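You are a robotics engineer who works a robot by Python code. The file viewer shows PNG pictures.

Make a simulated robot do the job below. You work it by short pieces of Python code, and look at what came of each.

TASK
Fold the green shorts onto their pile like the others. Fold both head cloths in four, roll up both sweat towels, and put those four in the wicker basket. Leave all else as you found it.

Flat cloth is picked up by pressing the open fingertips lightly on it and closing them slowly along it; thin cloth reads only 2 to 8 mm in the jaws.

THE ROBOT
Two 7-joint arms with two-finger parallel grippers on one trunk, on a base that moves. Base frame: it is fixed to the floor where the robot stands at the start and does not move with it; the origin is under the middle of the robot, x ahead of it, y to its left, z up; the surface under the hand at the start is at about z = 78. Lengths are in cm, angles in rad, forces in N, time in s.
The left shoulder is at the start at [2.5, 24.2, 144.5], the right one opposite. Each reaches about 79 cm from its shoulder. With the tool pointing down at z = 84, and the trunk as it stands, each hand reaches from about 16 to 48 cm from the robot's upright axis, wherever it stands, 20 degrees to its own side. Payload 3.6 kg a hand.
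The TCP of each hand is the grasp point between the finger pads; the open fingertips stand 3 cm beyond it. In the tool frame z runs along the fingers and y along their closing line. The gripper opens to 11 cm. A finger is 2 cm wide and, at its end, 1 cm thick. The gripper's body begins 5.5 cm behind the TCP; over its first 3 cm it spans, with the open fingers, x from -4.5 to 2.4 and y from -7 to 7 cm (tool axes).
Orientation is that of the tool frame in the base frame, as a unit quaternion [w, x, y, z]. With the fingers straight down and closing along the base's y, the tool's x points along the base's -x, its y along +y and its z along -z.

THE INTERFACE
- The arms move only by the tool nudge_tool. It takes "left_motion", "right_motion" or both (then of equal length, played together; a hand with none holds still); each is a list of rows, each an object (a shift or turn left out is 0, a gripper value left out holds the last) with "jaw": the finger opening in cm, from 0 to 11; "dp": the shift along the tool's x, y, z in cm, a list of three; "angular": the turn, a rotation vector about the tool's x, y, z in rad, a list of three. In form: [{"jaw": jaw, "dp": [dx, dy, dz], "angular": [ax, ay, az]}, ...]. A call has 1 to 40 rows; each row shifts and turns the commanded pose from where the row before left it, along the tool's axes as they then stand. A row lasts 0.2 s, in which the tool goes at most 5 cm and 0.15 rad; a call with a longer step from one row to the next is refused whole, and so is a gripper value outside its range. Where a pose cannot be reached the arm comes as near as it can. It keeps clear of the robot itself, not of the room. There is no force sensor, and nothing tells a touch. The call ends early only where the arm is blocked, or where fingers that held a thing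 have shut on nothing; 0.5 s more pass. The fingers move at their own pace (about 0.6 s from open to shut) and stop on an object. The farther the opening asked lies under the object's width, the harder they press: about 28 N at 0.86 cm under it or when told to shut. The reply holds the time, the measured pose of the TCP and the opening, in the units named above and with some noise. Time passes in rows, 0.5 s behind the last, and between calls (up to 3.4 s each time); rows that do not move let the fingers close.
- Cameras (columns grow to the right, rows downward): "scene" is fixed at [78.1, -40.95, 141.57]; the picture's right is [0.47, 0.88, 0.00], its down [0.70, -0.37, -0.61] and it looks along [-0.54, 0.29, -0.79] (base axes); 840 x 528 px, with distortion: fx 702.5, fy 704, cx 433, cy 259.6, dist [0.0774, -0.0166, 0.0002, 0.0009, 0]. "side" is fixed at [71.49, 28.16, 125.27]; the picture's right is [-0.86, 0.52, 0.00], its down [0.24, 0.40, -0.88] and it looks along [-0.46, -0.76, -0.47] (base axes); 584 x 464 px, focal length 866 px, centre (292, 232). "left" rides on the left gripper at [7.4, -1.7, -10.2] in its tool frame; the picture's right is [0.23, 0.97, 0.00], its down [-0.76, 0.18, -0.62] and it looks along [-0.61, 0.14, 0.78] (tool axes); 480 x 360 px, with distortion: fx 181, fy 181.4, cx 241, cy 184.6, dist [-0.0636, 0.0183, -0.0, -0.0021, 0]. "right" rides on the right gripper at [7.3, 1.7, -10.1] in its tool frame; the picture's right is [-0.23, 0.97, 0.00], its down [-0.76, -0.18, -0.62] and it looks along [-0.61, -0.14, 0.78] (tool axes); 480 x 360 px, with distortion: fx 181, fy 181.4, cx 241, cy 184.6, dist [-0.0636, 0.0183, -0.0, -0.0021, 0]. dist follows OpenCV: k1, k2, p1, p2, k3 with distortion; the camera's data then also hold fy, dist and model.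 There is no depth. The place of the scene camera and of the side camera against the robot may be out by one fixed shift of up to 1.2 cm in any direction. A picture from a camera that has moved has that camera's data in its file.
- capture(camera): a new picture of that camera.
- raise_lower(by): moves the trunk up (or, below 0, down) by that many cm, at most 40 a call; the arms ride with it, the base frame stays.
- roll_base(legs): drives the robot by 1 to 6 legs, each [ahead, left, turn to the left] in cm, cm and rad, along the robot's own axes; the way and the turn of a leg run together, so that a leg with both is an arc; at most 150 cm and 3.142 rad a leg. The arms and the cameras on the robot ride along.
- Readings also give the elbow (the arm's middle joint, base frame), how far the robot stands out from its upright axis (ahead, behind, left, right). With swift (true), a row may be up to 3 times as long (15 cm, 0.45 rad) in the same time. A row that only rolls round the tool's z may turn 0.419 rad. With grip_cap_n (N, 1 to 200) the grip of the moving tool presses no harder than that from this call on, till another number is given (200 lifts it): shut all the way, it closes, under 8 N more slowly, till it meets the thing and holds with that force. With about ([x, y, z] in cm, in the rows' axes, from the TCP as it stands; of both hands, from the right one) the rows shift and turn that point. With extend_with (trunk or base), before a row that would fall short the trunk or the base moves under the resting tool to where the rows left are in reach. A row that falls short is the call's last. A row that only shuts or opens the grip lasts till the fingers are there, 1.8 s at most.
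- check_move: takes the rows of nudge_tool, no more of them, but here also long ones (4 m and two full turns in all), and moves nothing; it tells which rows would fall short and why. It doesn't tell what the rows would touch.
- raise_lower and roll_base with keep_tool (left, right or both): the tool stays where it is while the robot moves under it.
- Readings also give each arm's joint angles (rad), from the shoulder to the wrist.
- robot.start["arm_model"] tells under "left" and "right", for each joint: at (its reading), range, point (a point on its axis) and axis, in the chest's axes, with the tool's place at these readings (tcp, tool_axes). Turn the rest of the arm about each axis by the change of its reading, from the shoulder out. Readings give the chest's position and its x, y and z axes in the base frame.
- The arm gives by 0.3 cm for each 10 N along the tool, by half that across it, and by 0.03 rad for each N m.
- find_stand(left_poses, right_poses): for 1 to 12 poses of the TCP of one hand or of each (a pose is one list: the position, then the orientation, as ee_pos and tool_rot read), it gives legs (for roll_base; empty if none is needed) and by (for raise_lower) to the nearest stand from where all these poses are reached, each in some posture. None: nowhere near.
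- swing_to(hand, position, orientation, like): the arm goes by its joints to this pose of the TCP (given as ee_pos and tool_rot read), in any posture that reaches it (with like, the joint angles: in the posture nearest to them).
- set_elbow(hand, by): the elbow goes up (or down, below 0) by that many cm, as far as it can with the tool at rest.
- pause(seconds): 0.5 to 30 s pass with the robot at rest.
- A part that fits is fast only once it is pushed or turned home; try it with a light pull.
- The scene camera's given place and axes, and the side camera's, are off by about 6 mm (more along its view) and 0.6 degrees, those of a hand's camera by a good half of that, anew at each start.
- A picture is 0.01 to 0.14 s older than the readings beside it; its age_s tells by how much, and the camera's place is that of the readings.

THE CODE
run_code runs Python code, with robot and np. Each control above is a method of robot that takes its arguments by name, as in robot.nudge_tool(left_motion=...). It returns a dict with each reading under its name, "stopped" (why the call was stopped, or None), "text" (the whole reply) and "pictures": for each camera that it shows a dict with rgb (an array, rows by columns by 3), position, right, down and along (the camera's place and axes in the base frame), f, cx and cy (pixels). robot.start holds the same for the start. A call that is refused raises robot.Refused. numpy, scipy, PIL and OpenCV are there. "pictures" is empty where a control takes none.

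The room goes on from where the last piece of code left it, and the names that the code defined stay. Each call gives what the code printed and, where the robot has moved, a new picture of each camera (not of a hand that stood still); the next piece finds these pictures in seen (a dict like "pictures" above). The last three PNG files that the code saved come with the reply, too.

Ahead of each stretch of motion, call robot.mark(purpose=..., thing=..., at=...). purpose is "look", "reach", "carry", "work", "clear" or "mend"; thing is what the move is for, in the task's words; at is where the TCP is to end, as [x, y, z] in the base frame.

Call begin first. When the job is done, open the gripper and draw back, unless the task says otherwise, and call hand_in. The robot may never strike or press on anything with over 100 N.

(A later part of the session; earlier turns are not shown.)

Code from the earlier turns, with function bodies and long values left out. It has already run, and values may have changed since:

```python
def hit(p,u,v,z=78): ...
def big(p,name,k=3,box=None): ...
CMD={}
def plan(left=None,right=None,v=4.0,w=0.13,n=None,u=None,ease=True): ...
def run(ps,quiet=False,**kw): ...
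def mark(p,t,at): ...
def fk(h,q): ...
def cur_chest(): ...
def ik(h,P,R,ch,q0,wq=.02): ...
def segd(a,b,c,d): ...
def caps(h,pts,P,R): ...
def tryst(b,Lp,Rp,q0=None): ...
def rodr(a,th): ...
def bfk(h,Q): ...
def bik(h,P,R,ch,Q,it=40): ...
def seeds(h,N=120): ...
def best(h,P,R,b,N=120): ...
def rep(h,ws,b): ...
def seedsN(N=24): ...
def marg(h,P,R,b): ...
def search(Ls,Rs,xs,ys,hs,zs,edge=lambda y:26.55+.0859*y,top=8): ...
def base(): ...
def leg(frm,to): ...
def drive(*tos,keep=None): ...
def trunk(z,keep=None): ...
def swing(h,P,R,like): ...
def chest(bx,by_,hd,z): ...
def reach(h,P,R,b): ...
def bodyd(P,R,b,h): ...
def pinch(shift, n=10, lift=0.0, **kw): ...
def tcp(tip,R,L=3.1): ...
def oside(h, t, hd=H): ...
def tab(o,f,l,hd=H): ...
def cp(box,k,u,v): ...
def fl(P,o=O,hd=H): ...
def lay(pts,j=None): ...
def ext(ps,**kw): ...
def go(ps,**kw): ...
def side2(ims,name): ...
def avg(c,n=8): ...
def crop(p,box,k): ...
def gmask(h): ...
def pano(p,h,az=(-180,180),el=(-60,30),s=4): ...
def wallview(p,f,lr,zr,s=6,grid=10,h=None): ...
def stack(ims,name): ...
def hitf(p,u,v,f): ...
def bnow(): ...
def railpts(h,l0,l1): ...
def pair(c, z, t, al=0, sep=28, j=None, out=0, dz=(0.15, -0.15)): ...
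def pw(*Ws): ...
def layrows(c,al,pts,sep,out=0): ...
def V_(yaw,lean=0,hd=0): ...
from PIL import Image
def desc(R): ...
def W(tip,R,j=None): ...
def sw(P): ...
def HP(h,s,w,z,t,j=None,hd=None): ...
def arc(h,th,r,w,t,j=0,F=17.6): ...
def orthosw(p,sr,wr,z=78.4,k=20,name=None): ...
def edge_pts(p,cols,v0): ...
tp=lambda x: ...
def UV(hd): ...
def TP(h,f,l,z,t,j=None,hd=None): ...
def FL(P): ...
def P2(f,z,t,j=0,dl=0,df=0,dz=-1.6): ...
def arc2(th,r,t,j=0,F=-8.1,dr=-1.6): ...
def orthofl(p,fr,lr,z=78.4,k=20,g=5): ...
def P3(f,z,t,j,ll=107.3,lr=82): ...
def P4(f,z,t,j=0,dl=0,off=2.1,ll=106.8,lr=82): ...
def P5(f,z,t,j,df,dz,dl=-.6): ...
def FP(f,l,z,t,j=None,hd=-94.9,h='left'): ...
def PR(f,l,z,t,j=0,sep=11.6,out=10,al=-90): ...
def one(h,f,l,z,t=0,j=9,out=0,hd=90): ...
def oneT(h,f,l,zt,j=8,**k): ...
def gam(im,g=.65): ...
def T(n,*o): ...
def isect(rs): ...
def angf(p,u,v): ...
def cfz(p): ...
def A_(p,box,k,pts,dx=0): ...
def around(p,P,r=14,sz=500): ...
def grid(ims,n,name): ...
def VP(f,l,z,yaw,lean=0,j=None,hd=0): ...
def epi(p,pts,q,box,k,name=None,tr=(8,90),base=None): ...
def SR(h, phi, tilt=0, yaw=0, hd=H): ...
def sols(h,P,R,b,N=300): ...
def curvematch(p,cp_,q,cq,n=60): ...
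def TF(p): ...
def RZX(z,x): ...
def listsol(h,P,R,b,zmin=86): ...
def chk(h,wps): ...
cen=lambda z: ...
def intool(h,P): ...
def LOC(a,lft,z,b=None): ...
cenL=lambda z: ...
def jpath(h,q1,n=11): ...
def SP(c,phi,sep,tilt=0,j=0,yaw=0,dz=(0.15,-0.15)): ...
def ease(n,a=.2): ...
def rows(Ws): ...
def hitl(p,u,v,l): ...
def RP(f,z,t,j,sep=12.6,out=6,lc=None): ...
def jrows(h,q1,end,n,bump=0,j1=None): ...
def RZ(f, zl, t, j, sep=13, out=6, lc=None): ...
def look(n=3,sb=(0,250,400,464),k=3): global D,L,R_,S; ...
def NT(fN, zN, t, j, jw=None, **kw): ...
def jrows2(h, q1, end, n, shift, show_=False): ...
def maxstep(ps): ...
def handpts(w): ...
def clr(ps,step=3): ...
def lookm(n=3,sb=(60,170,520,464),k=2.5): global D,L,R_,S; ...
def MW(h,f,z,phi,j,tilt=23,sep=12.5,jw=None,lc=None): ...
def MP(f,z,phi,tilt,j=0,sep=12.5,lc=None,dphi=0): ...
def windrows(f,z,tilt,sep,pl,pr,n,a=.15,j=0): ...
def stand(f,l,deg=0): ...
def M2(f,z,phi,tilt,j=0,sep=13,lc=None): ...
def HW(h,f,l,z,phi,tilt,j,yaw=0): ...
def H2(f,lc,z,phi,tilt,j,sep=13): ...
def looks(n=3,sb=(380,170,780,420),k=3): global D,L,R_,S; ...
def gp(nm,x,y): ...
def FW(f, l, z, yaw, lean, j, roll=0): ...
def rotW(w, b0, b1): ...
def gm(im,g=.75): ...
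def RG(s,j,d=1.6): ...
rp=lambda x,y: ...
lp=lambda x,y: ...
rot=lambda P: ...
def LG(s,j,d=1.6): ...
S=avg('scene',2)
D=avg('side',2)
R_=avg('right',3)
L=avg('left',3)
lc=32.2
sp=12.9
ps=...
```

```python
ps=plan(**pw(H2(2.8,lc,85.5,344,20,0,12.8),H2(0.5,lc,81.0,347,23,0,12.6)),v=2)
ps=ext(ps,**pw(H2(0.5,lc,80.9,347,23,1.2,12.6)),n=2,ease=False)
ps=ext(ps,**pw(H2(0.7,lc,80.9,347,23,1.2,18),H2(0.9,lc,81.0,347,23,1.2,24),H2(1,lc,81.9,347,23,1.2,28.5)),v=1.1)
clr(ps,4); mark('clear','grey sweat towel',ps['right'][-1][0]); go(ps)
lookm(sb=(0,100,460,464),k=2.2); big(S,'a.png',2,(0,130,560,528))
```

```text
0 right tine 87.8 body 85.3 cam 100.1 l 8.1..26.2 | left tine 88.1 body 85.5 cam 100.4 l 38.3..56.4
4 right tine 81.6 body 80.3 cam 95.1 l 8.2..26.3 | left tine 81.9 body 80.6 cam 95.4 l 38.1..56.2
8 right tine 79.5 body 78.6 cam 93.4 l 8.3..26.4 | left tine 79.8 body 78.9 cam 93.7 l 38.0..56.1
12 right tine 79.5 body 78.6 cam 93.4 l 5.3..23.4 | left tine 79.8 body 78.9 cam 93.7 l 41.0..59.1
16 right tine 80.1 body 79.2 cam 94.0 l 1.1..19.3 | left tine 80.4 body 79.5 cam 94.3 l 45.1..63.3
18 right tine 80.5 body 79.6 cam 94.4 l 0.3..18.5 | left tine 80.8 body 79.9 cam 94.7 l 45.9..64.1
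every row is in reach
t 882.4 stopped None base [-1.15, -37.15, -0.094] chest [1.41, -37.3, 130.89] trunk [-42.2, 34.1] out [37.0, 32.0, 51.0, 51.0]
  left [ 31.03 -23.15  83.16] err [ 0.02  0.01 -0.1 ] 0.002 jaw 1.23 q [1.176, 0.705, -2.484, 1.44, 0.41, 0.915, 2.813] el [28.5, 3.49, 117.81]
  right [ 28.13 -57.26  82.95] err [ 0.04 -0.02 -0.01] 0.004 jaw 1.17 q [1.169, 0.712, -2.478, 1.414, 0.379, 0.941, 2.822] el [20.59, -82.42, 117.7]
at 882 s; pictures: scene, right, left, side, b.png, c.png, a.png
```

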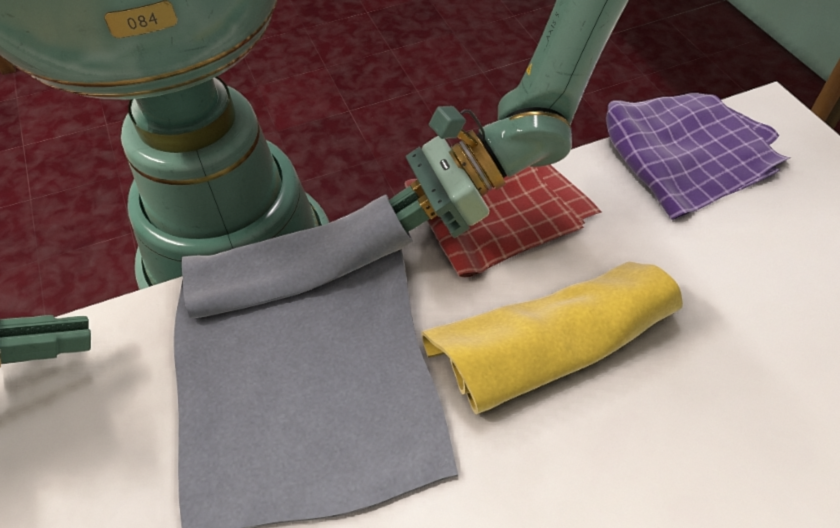

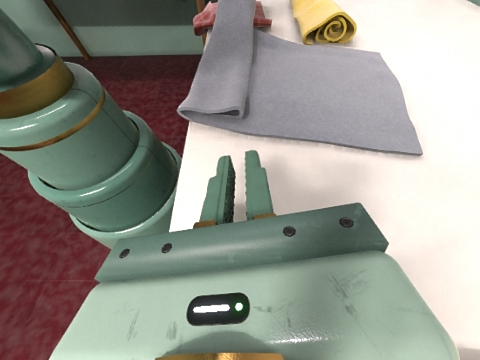

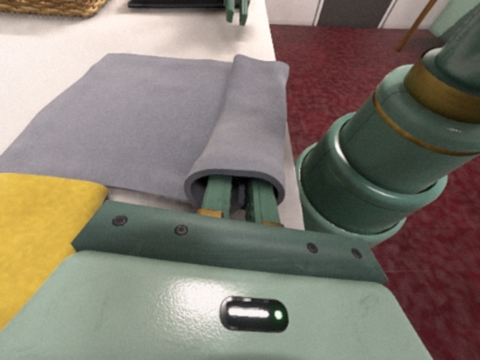

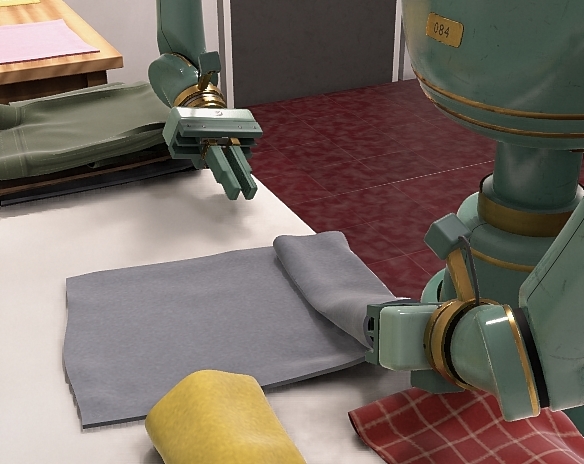

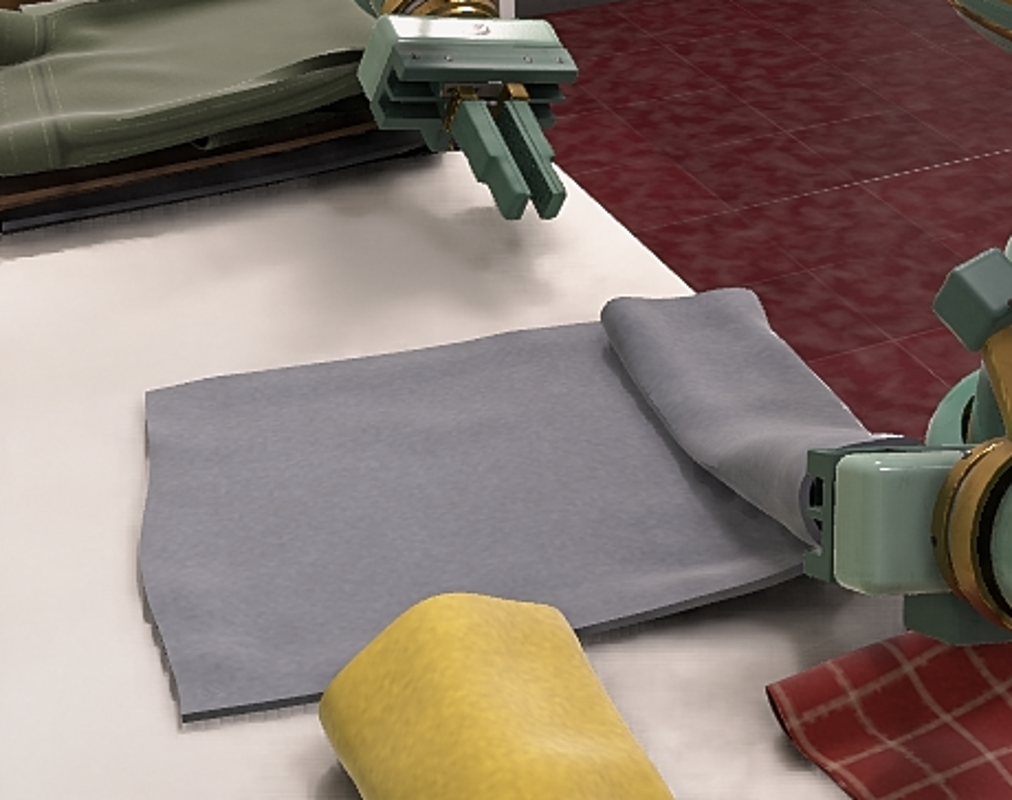

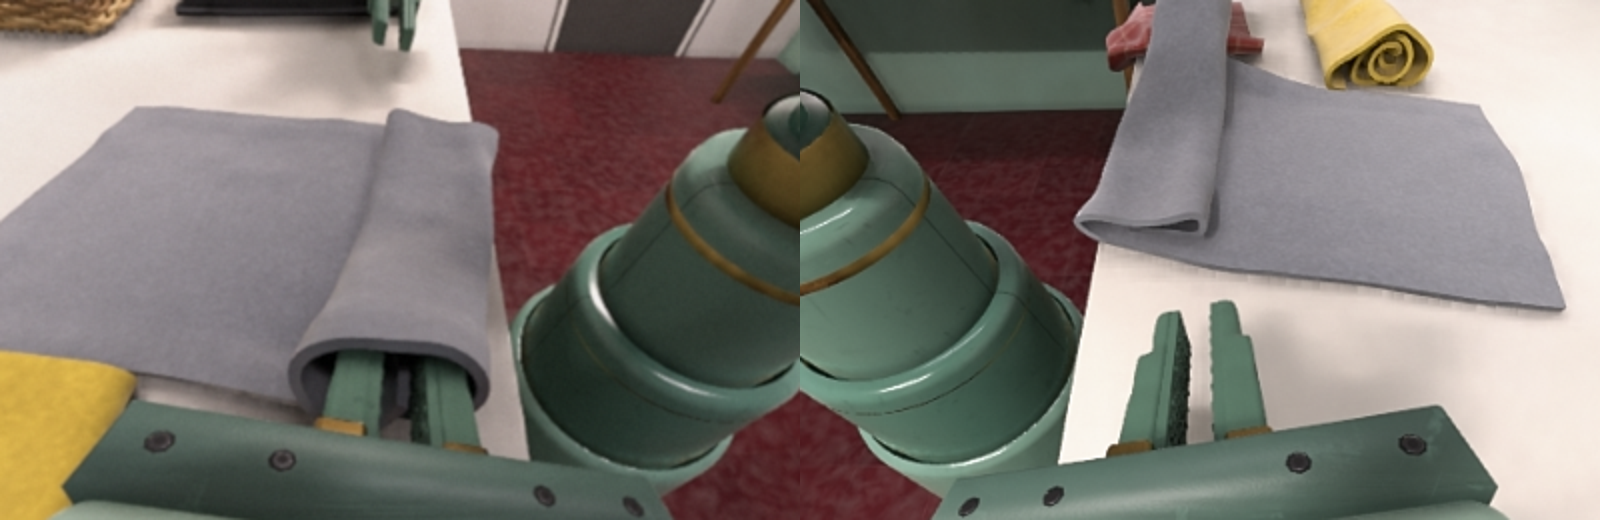

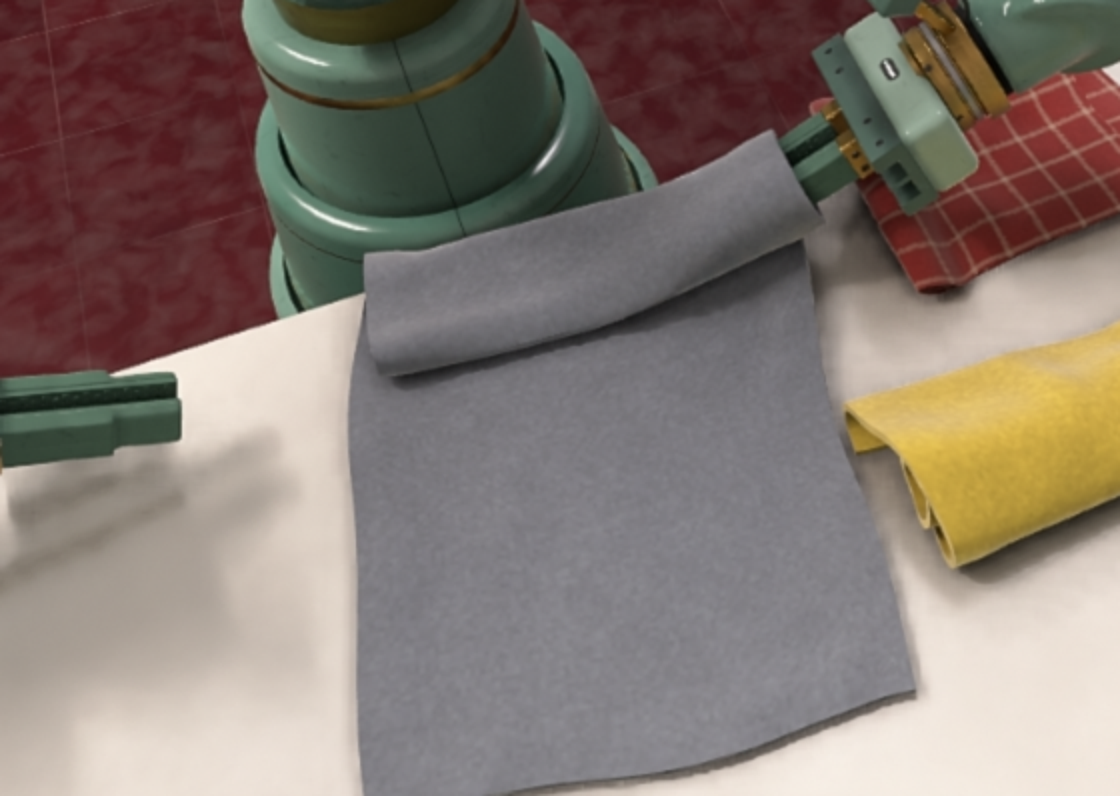

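```python
print([FL(hit(R_,u,v,z)) for u,v,z in((178,110,79.2),(245,113,79.2),(243,132,78.1),(190,121,78.2))])
ims=[Image.fromarray(orthofl(p,(-9,12),(22,56),z,22)) for p,z in((S,79.3),(D,79.3),(R_,79.3),(L,79.3))]
grid(ims,2,'a.png'); gm(crop(R_,(165,85,265,140),10)).save('b.png')
ps=plan(right=[HW('right',0.5,19,85,347,20,2.5),HW('right',-1,27,90.5,347,12,4)],v=3)
t=ease(17,.12); ps['right']+=[HW('right',-1,27,90.5,347*(1-u),12,4+5*u) for u in t]
print(maxstep(ps)); mark('reach','grey sweat towel',HW('right',-2,33,79.4,0,23,9)[0]); go(ps)
R_=avg('right',4); gm(crop(R_,(140,60,340,240),5)).save('c.png')
```

```text
[array([-6.8, 28. , 79.2]), array([ 1.7, 27.3, 79.2]), array([ 1.5, 25.2, 78.1]), array([-5.4, 27.1, 78.2])]
{'right': (np.float64(2.91), np.float64(0.405))}
every row is in reach
t 887.3 stopped None base [-1.15, -37.15, -0.094] chest [1.45, -37.31, 130.81] trunk [-42.2, 34.1] out [36.0, 32.0, 51.0, 53.0]
  left [ 31.03 -23.13  83.16] err [ 0.02  0.03 -0.1 ] 0.002 jaw 1.23 q [1.18, 0.707, -2.484, 1.443, 0.41, 0.913, 2.813] el [28.5, 3.49, 117.81]
  right [ 26.94 -48.24  91.  ] err [ 0.09 -0.01  0.01] 0.009 jaw 9.0 q [0.234, 0.806, -0.974, 1.733, -1.056, 0.848, -2.142] el [5.0, -82.81, 108.0]
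at 887 s; pictures: scene, right, side, a.png, b.png, c.png
```

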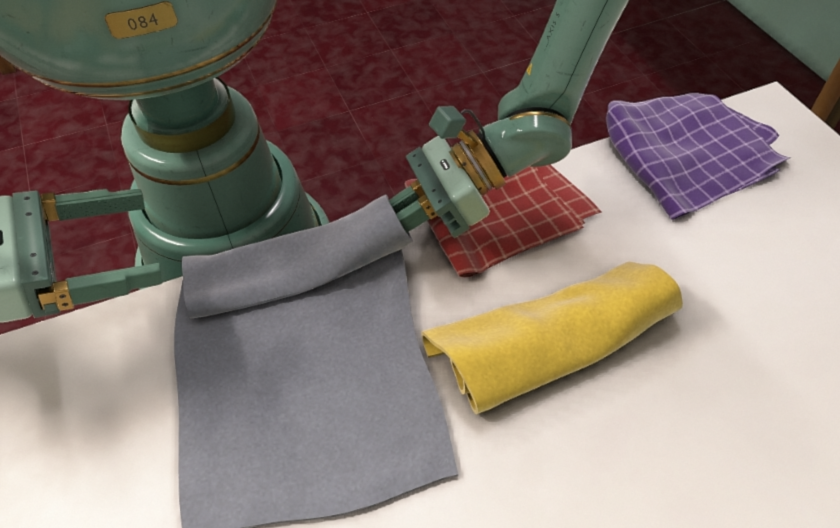

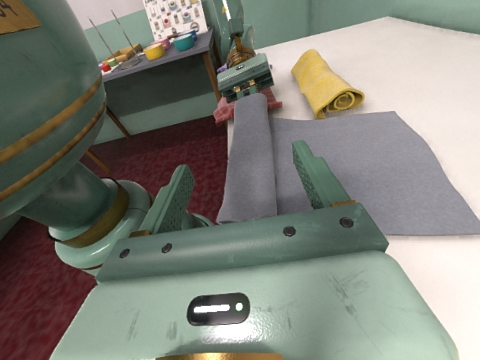

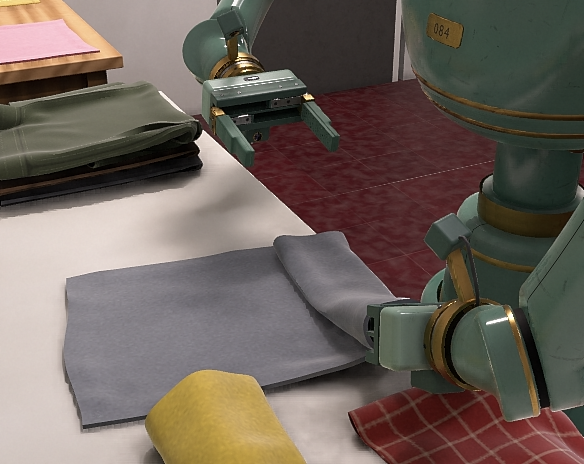

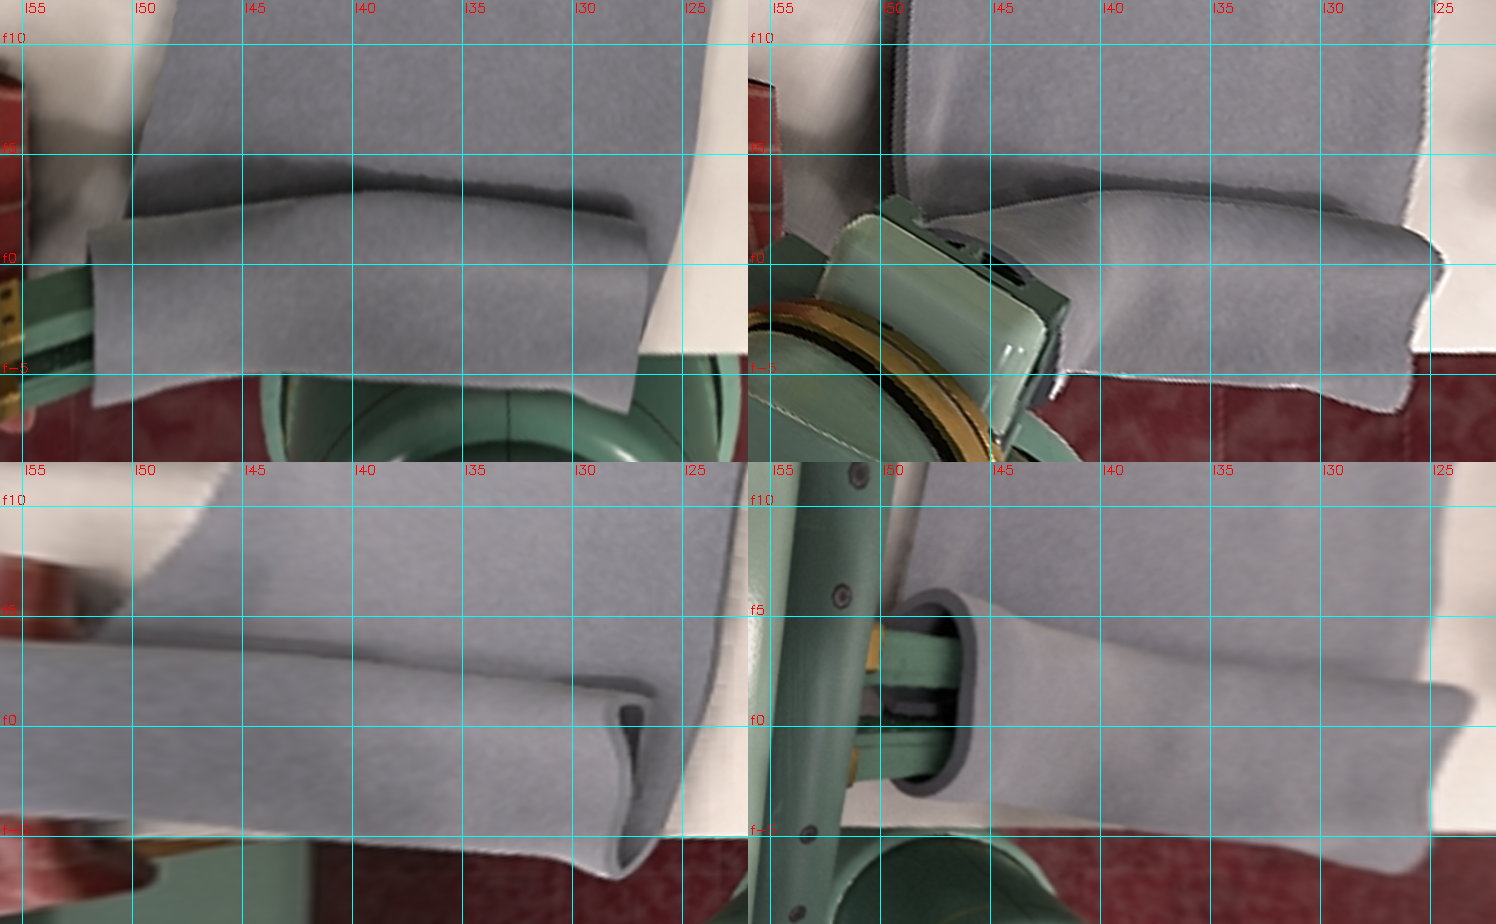

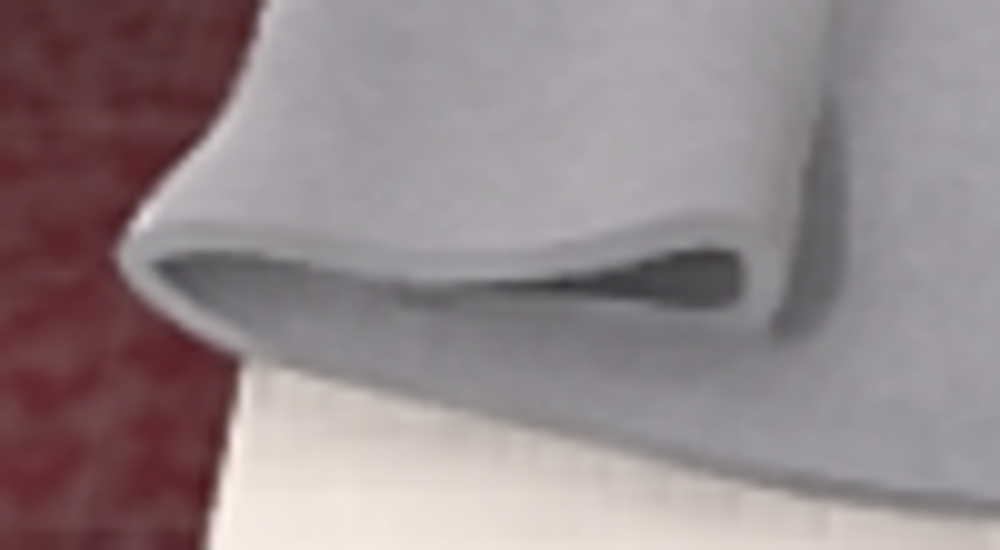

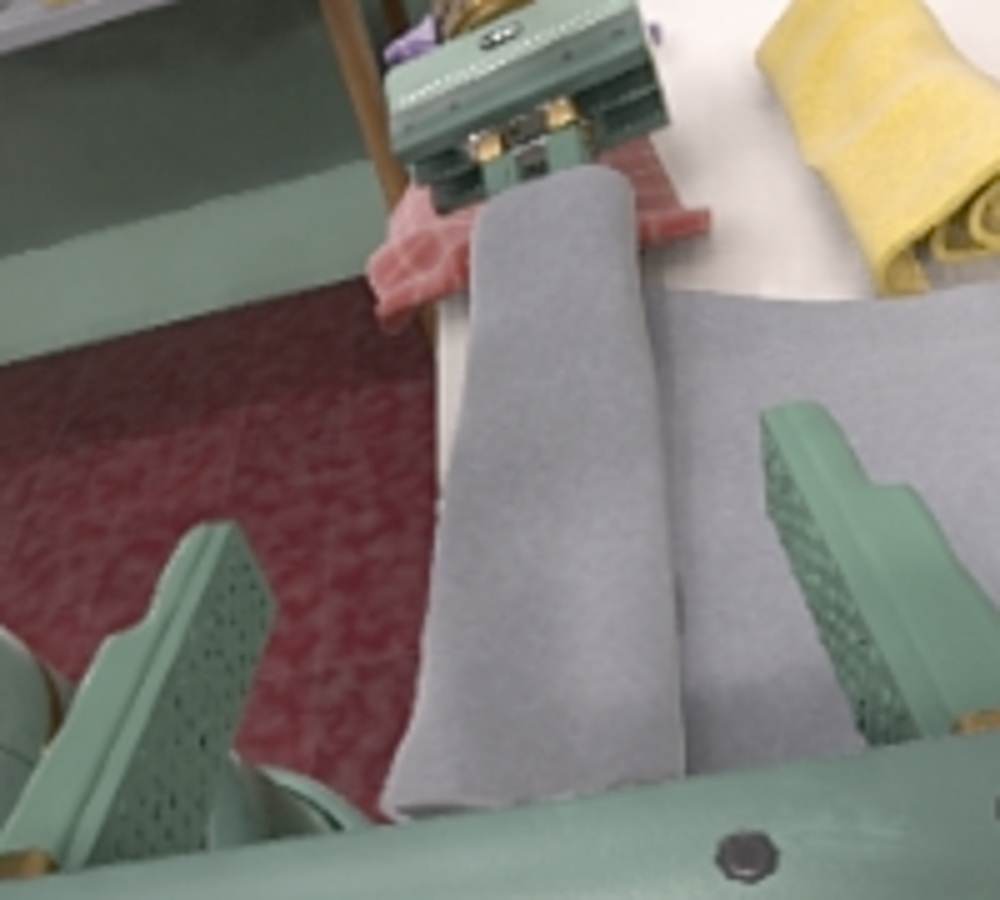

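```python
ps=plan(right=[HW('right',-1.7,31,85,0,18,10),HW('right',-1.9,32.8,81.3,0,22,10),HW('right',-1.9,33,79.3,0,23,10)],v=2.3)
js=[9.2,8.3,7.4,6.5,5.6,4.8,4.0]
fre=lambda j:np.interp(j,[1.2,7.5,10],[-5.0,-5.6,-6.9])
ps['right']+=[HW('right',fre(j)+j/2,33,79.3,0,23,j) for j in js]
clr(ps,4); go(ps); lookm(sb=(100,150,520,464),k=2.4)
```

```text
0 right tine 89.0 body 87.4 cam 101.6 l 9.6..27.6
4 right tine 82.3 body 81.9 cam 96.2 l 14.2..32.3
8 right tine 78.2 body 78.4 cam 92.6 l 15.3..33.4
12 right tine 78.2 body 78.4 cam 92.6 l 15.3..33.4
14 right tine 78.2 body 78.4 cam 92.6 l 15.3..33.4
every row is in reach
t 891.5 stopped None base [-1.15, -37.15, -0.094] chest [1.44, -37.3, 130.81] trunk [-42.2, 34.1] out [36.0, 32.0, 51.0, 46.0]
  left [ 31.02 -23.12  83.16] err [ 0.01  0.04 -0.1 ] 0.002 jaw 1.23 q [1.18, 0.707, -2.484, 1.443, 0.41, 0.913, 2.813] el [28.5, 3.49, 117.81]
  right [ 25.23 -41.9   80.36] err [ 0.11 -0.02 -0.  ] 0.005 jaw 3.96 q [0.272, 0.565, -1.15, 1.466, -1.244, 0.67, -2.051] el [6.91, -76.61, 103.8]
at 892 s; pictures: scene, right, side, b.png, c.png
```

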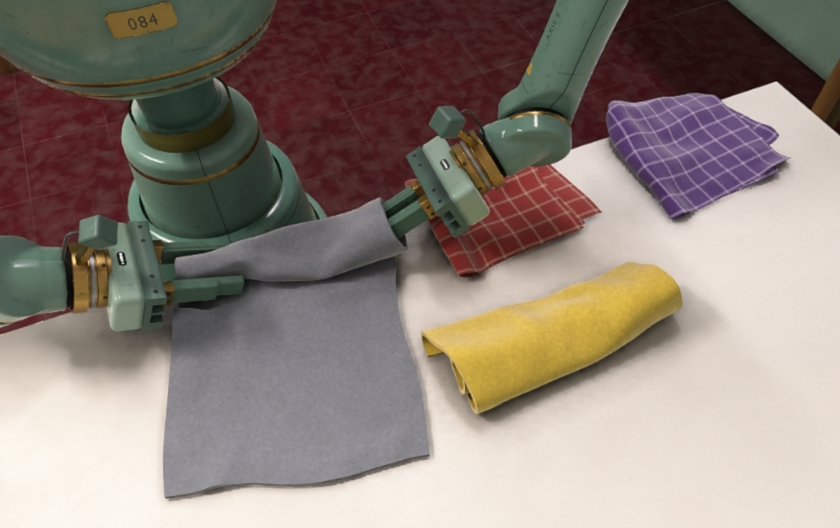

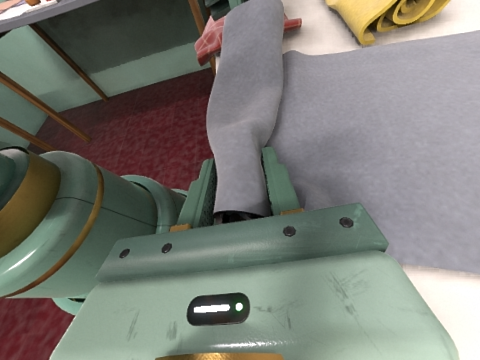

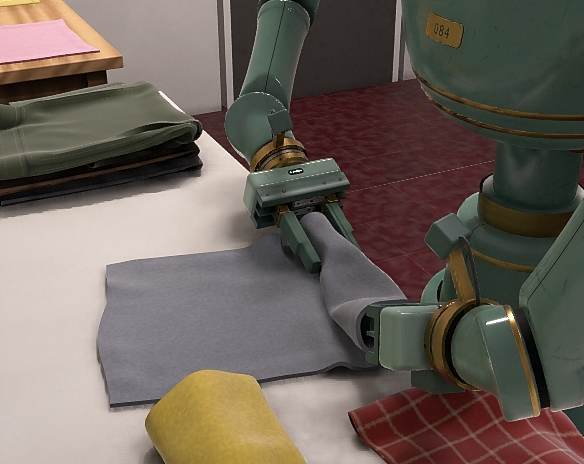

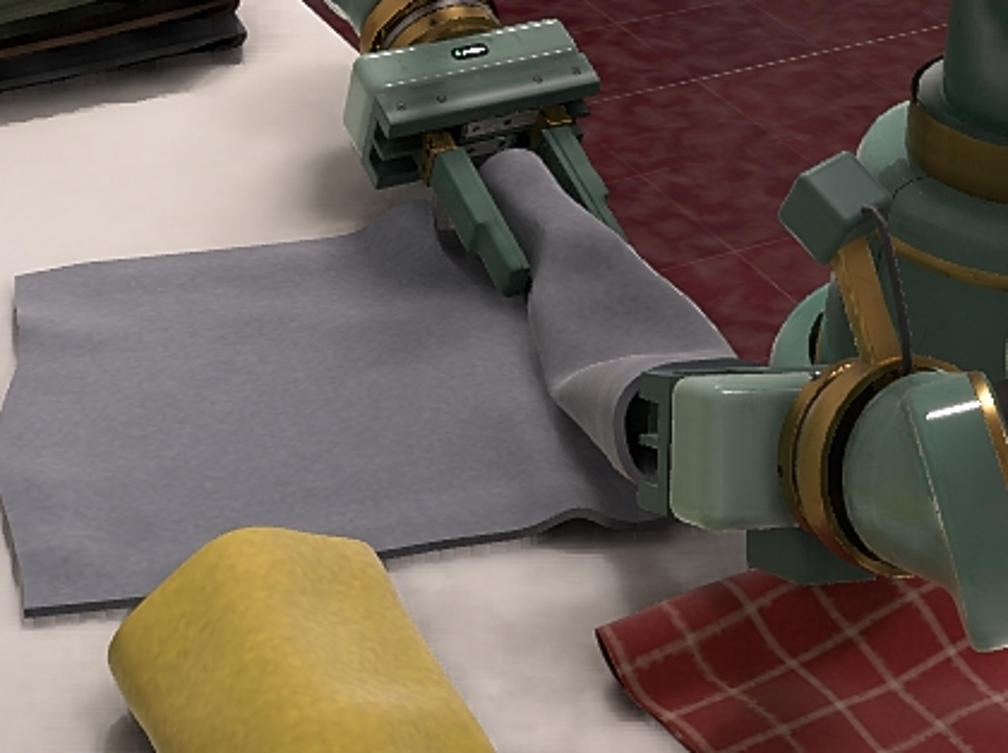

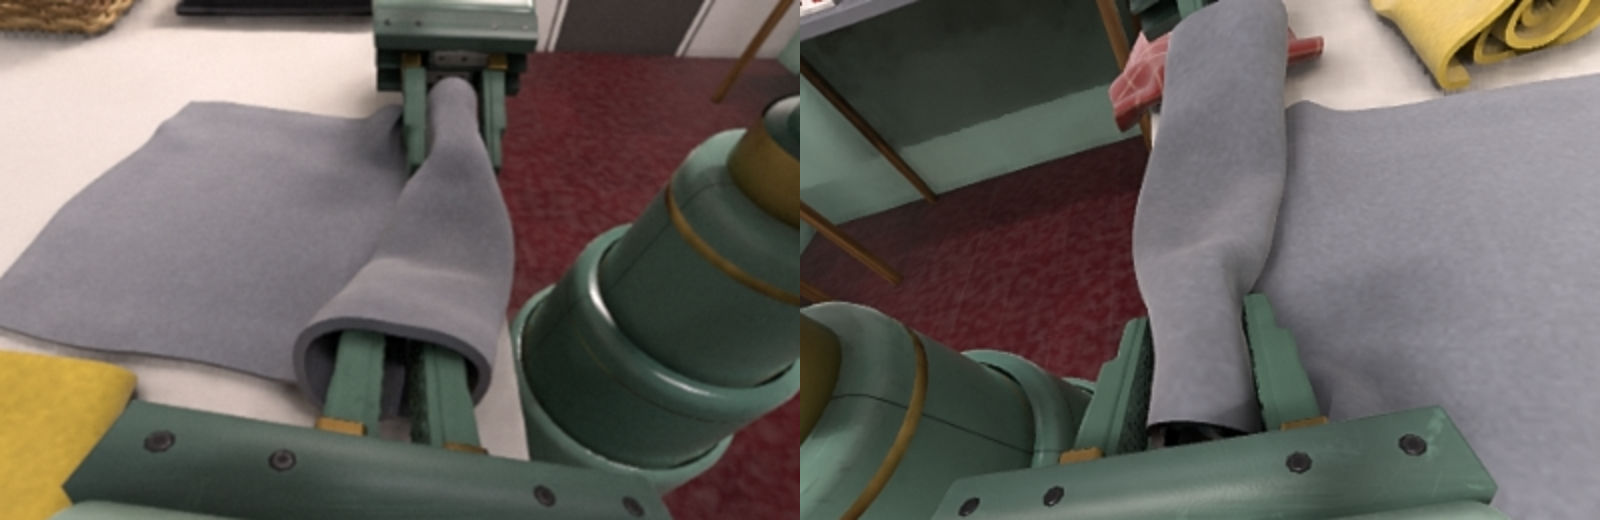

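```python
r=run({'right':[HW('right',fre(max(j,1.2))+max(j,1.2)/2,33,79.65,0,23,j) for j in(3.7,3.0,2.3,1.6,.9,0,0)]})
lookm(sb=(100,150,520,464),k=2.4)
```

```text
t 893.6 stopped None base [-1.15, -37.15, -0.094] chest [1.45, -37.31, 130.81] trunk [-42.2, 34.1] out [36.0, 32.0, 51.0, 47.0]
  left [ 31.02 -23.13  83.16] err [ 0.01  0.03 -0.1 ] 0.002 jaw 1.23 q [1.18, 0.707, -2.484, 1.443, 0.41, 0.913, 2.813] el [28.5, 3.49, 117.81]
  right [ 24.16 -41.76  80.76] err [0.17 0.03 0.05] 0.002 jaw 1.17 q [0.251, 0.586, -1.159, 1.515, -1.255, 0.635, -2.019] el [6.22, -77.11, 103.98]
at 894 s; pictures: scene, right, side, b.png, c.png
```

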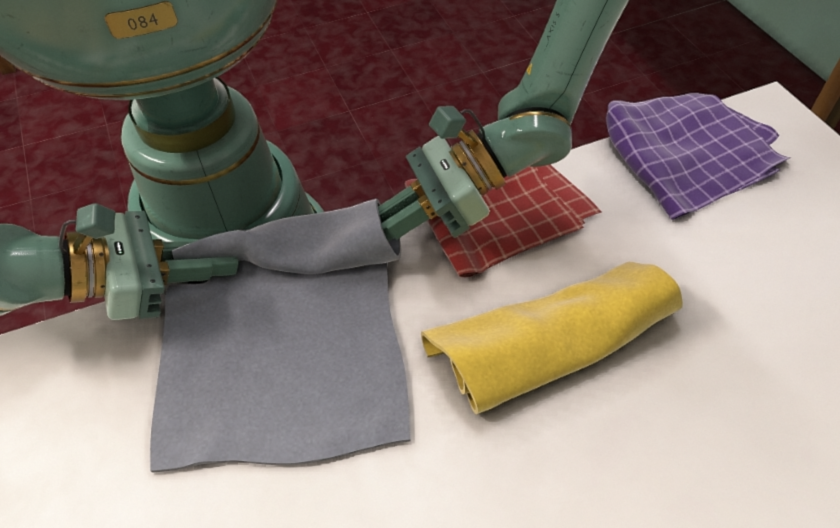

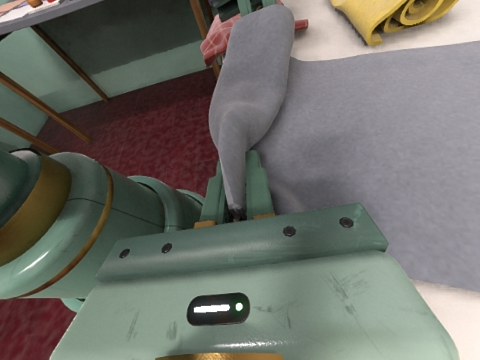

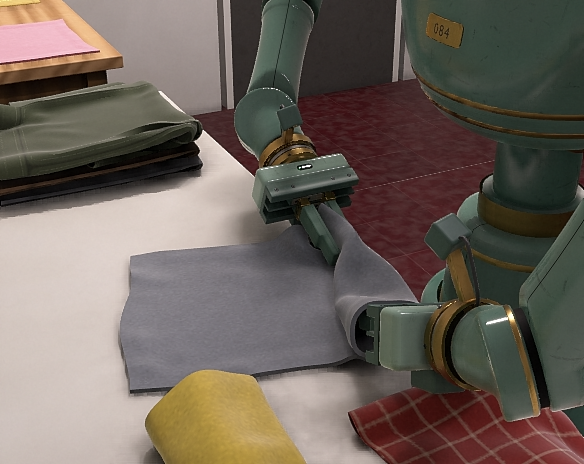

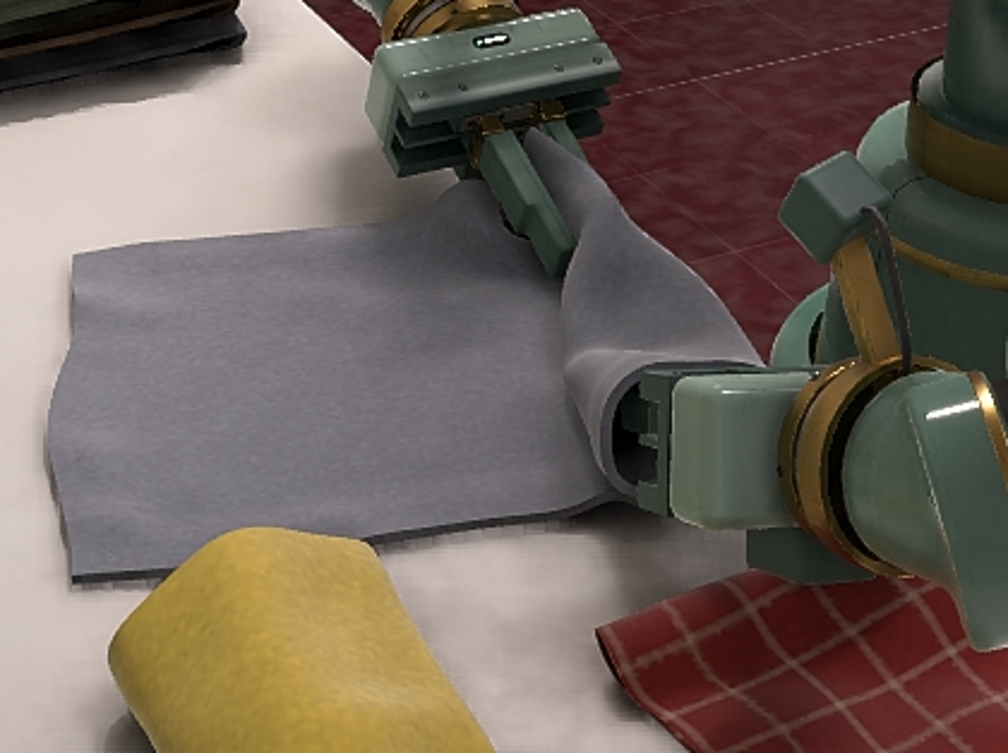

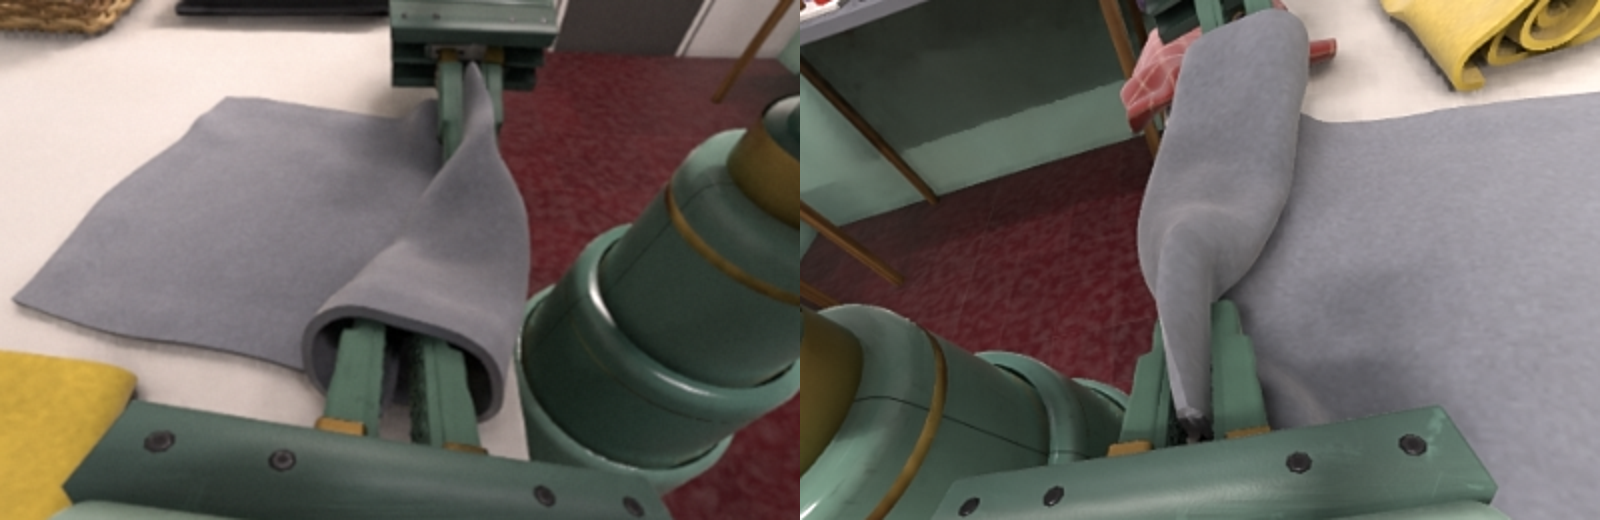

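```python
ps=plan(right=[HW('right',-3.6,30,79.9,0,23,0),HW('right',-2.4,26,79.9,0,23,0)],left=[HW('left',0.6,46.4,81.5,347,23,1.2),HW('left',0.3,46.4,81.4,347,24,1.2)],u=[0,.45,1],n=8)
mark('work','grey sweat towel',ps['right'][-1][0]); go(ps)
lookm(sb=(100,150,520,464),k=2.4)
ims=[Image.fromarray(orthofl(p,(-9,12),(16,50),z,22)) for p,z in((S,79.5),(D,79.5),(R_,79.5),(L,79.5))]
grid(ims,2,'a.png')
```

```text
every row is in reach
t 895.6 stopped None base [-1.15, -37.15, -0.094] chest [1.44, -37.31, 130.81] trunk [-42.2, 34.1] out [35.0, 32.0, 51.0, 50.0]
  left [ 30.36 -23.07  82.79] err [ 0.06  0.1  -0.02] 0.003 jaw 1.23 q [1.173, 0.714, -2.482, 1.463, 0.426, 0.876, 2.806] el [28.31, 3.69, 117.7]
  right [ 25.57 -48.95  80.97] err [ 0.18 -0.02  0.01] 0.002 jaw 1.16 q [0.243, 0.702, -1.066, 1.478, -1.166, 0.812, -2.192] el [5.6, -80.19, 105.89]
at 896 s; pictures: scene, right, left, side, b.png, c.png, a.png
```

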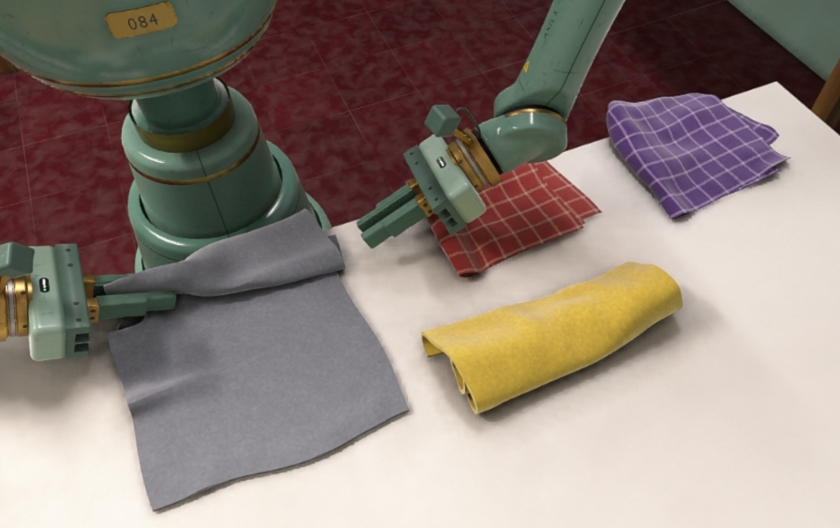

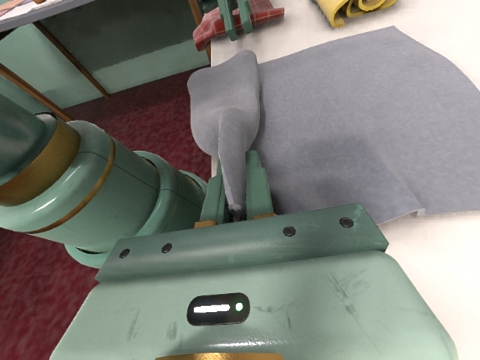

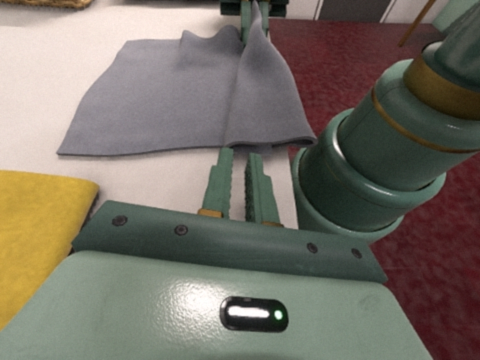

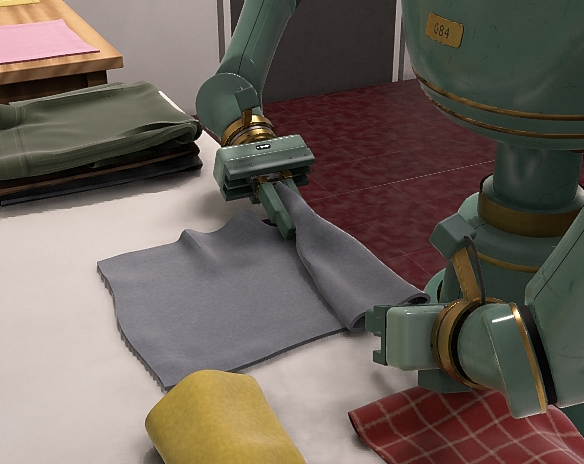

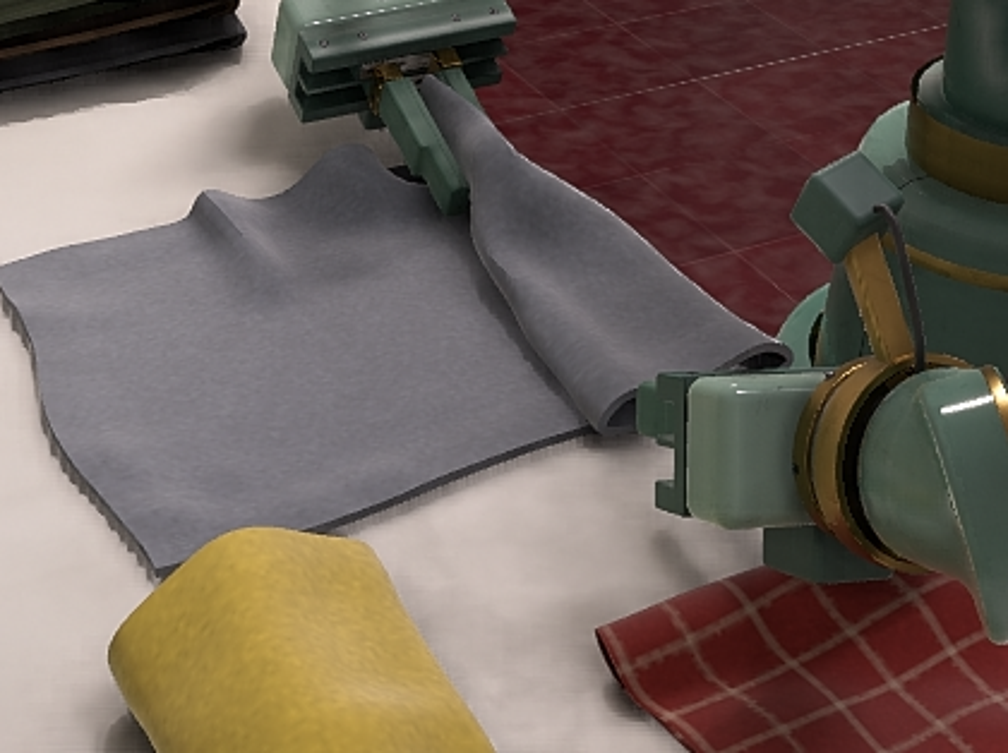

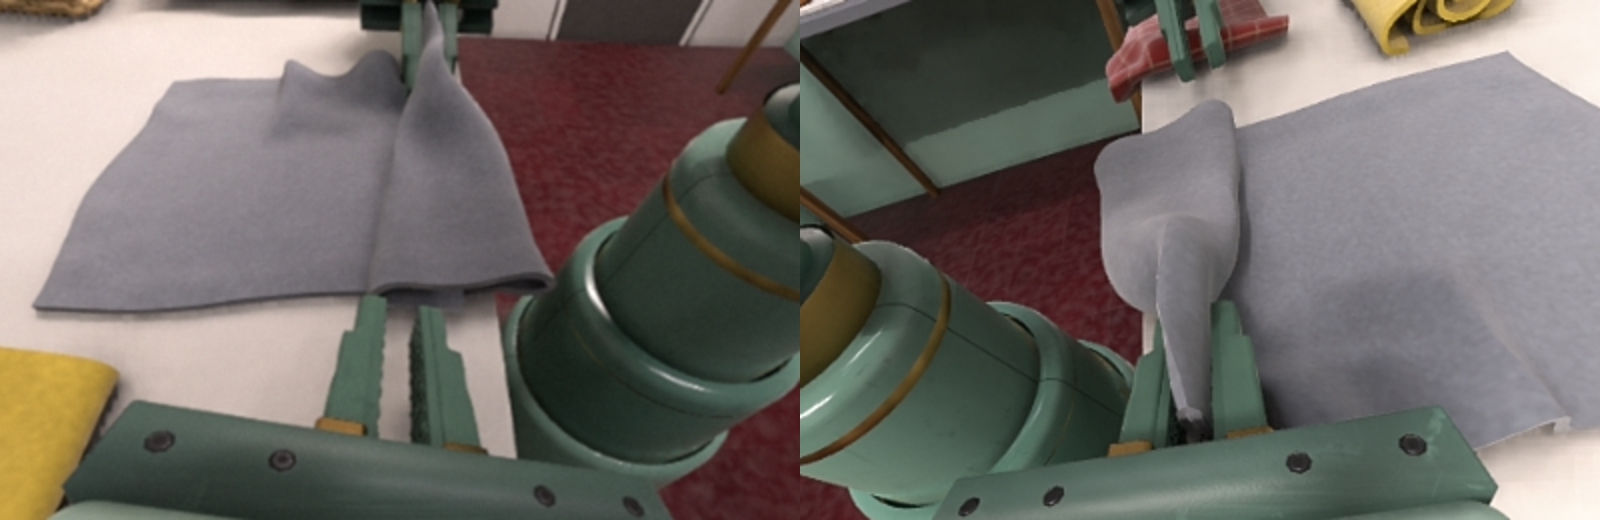

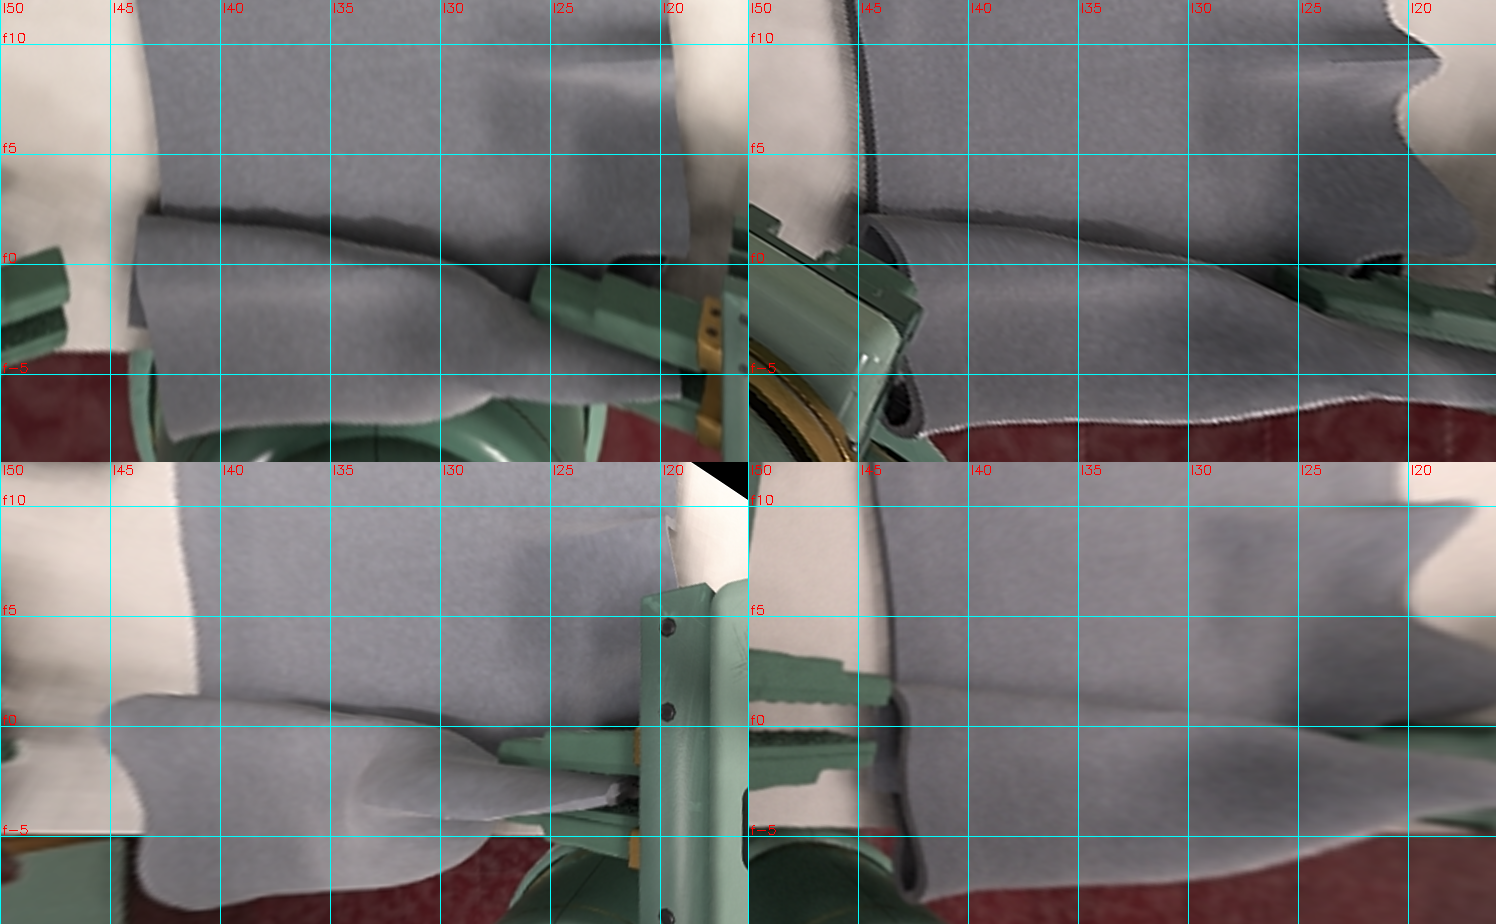

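```python
ps=plan(left=[HW('left',0,46,85,347,21,2.5),HW('left',-2,40.5,91,347,12,4.5)],v=3)
t=ease(17,.12); ps['left']+=[HW('left',-2,40.5,91,347*(1-u),12,4.5+6.4*u) for u in t]
ps=ext(ps,left=[HW('left',-2.6,38.8,85,0,18,11),HW('left',-2.8,37.9,81.3,0,22,11),HW('left',-2.8,37.8,79.55,0,23,11)],v=2.3)
print(maxstep(ps),len(ps['left'])); mark('reach','grey sweat towel',ps['left'][-1][0]); go(ps)
lookm(sb=(100,150,520,464),k=2.4)
```

```text
{'left': (np.float64(2.65), np.float64(0.405))} 30
every row is in reach
t 902.1 stopped None base [-1.15, -37.15, -0.094] chest [1.43, -37.31, 130.86] trunk [-42.2, 34.1] out [33.0, 32.0, 50.0, 50.0]
  left [ 26.54 -31.47  80.88] err [ 0.06 -0.01 -0.03] 0.003 jaw 10.84 q [0.262, 0.693, -1.126, 1.492, -1.119, 0.742, -2.185] el [13.5, 3.8, 105.82]
  right [ 25.57 -48.94  80.98] err [ 0.18 -0.01  0.02] 0.002 jaw 1.16 q [0.243, 0.7, -1.066, 1.477, -1.166, 0.813, -2.194] el [5.6, -80.19, 105.89]
at 902 s; pictures: scene, left, side, b.png, c.png
```

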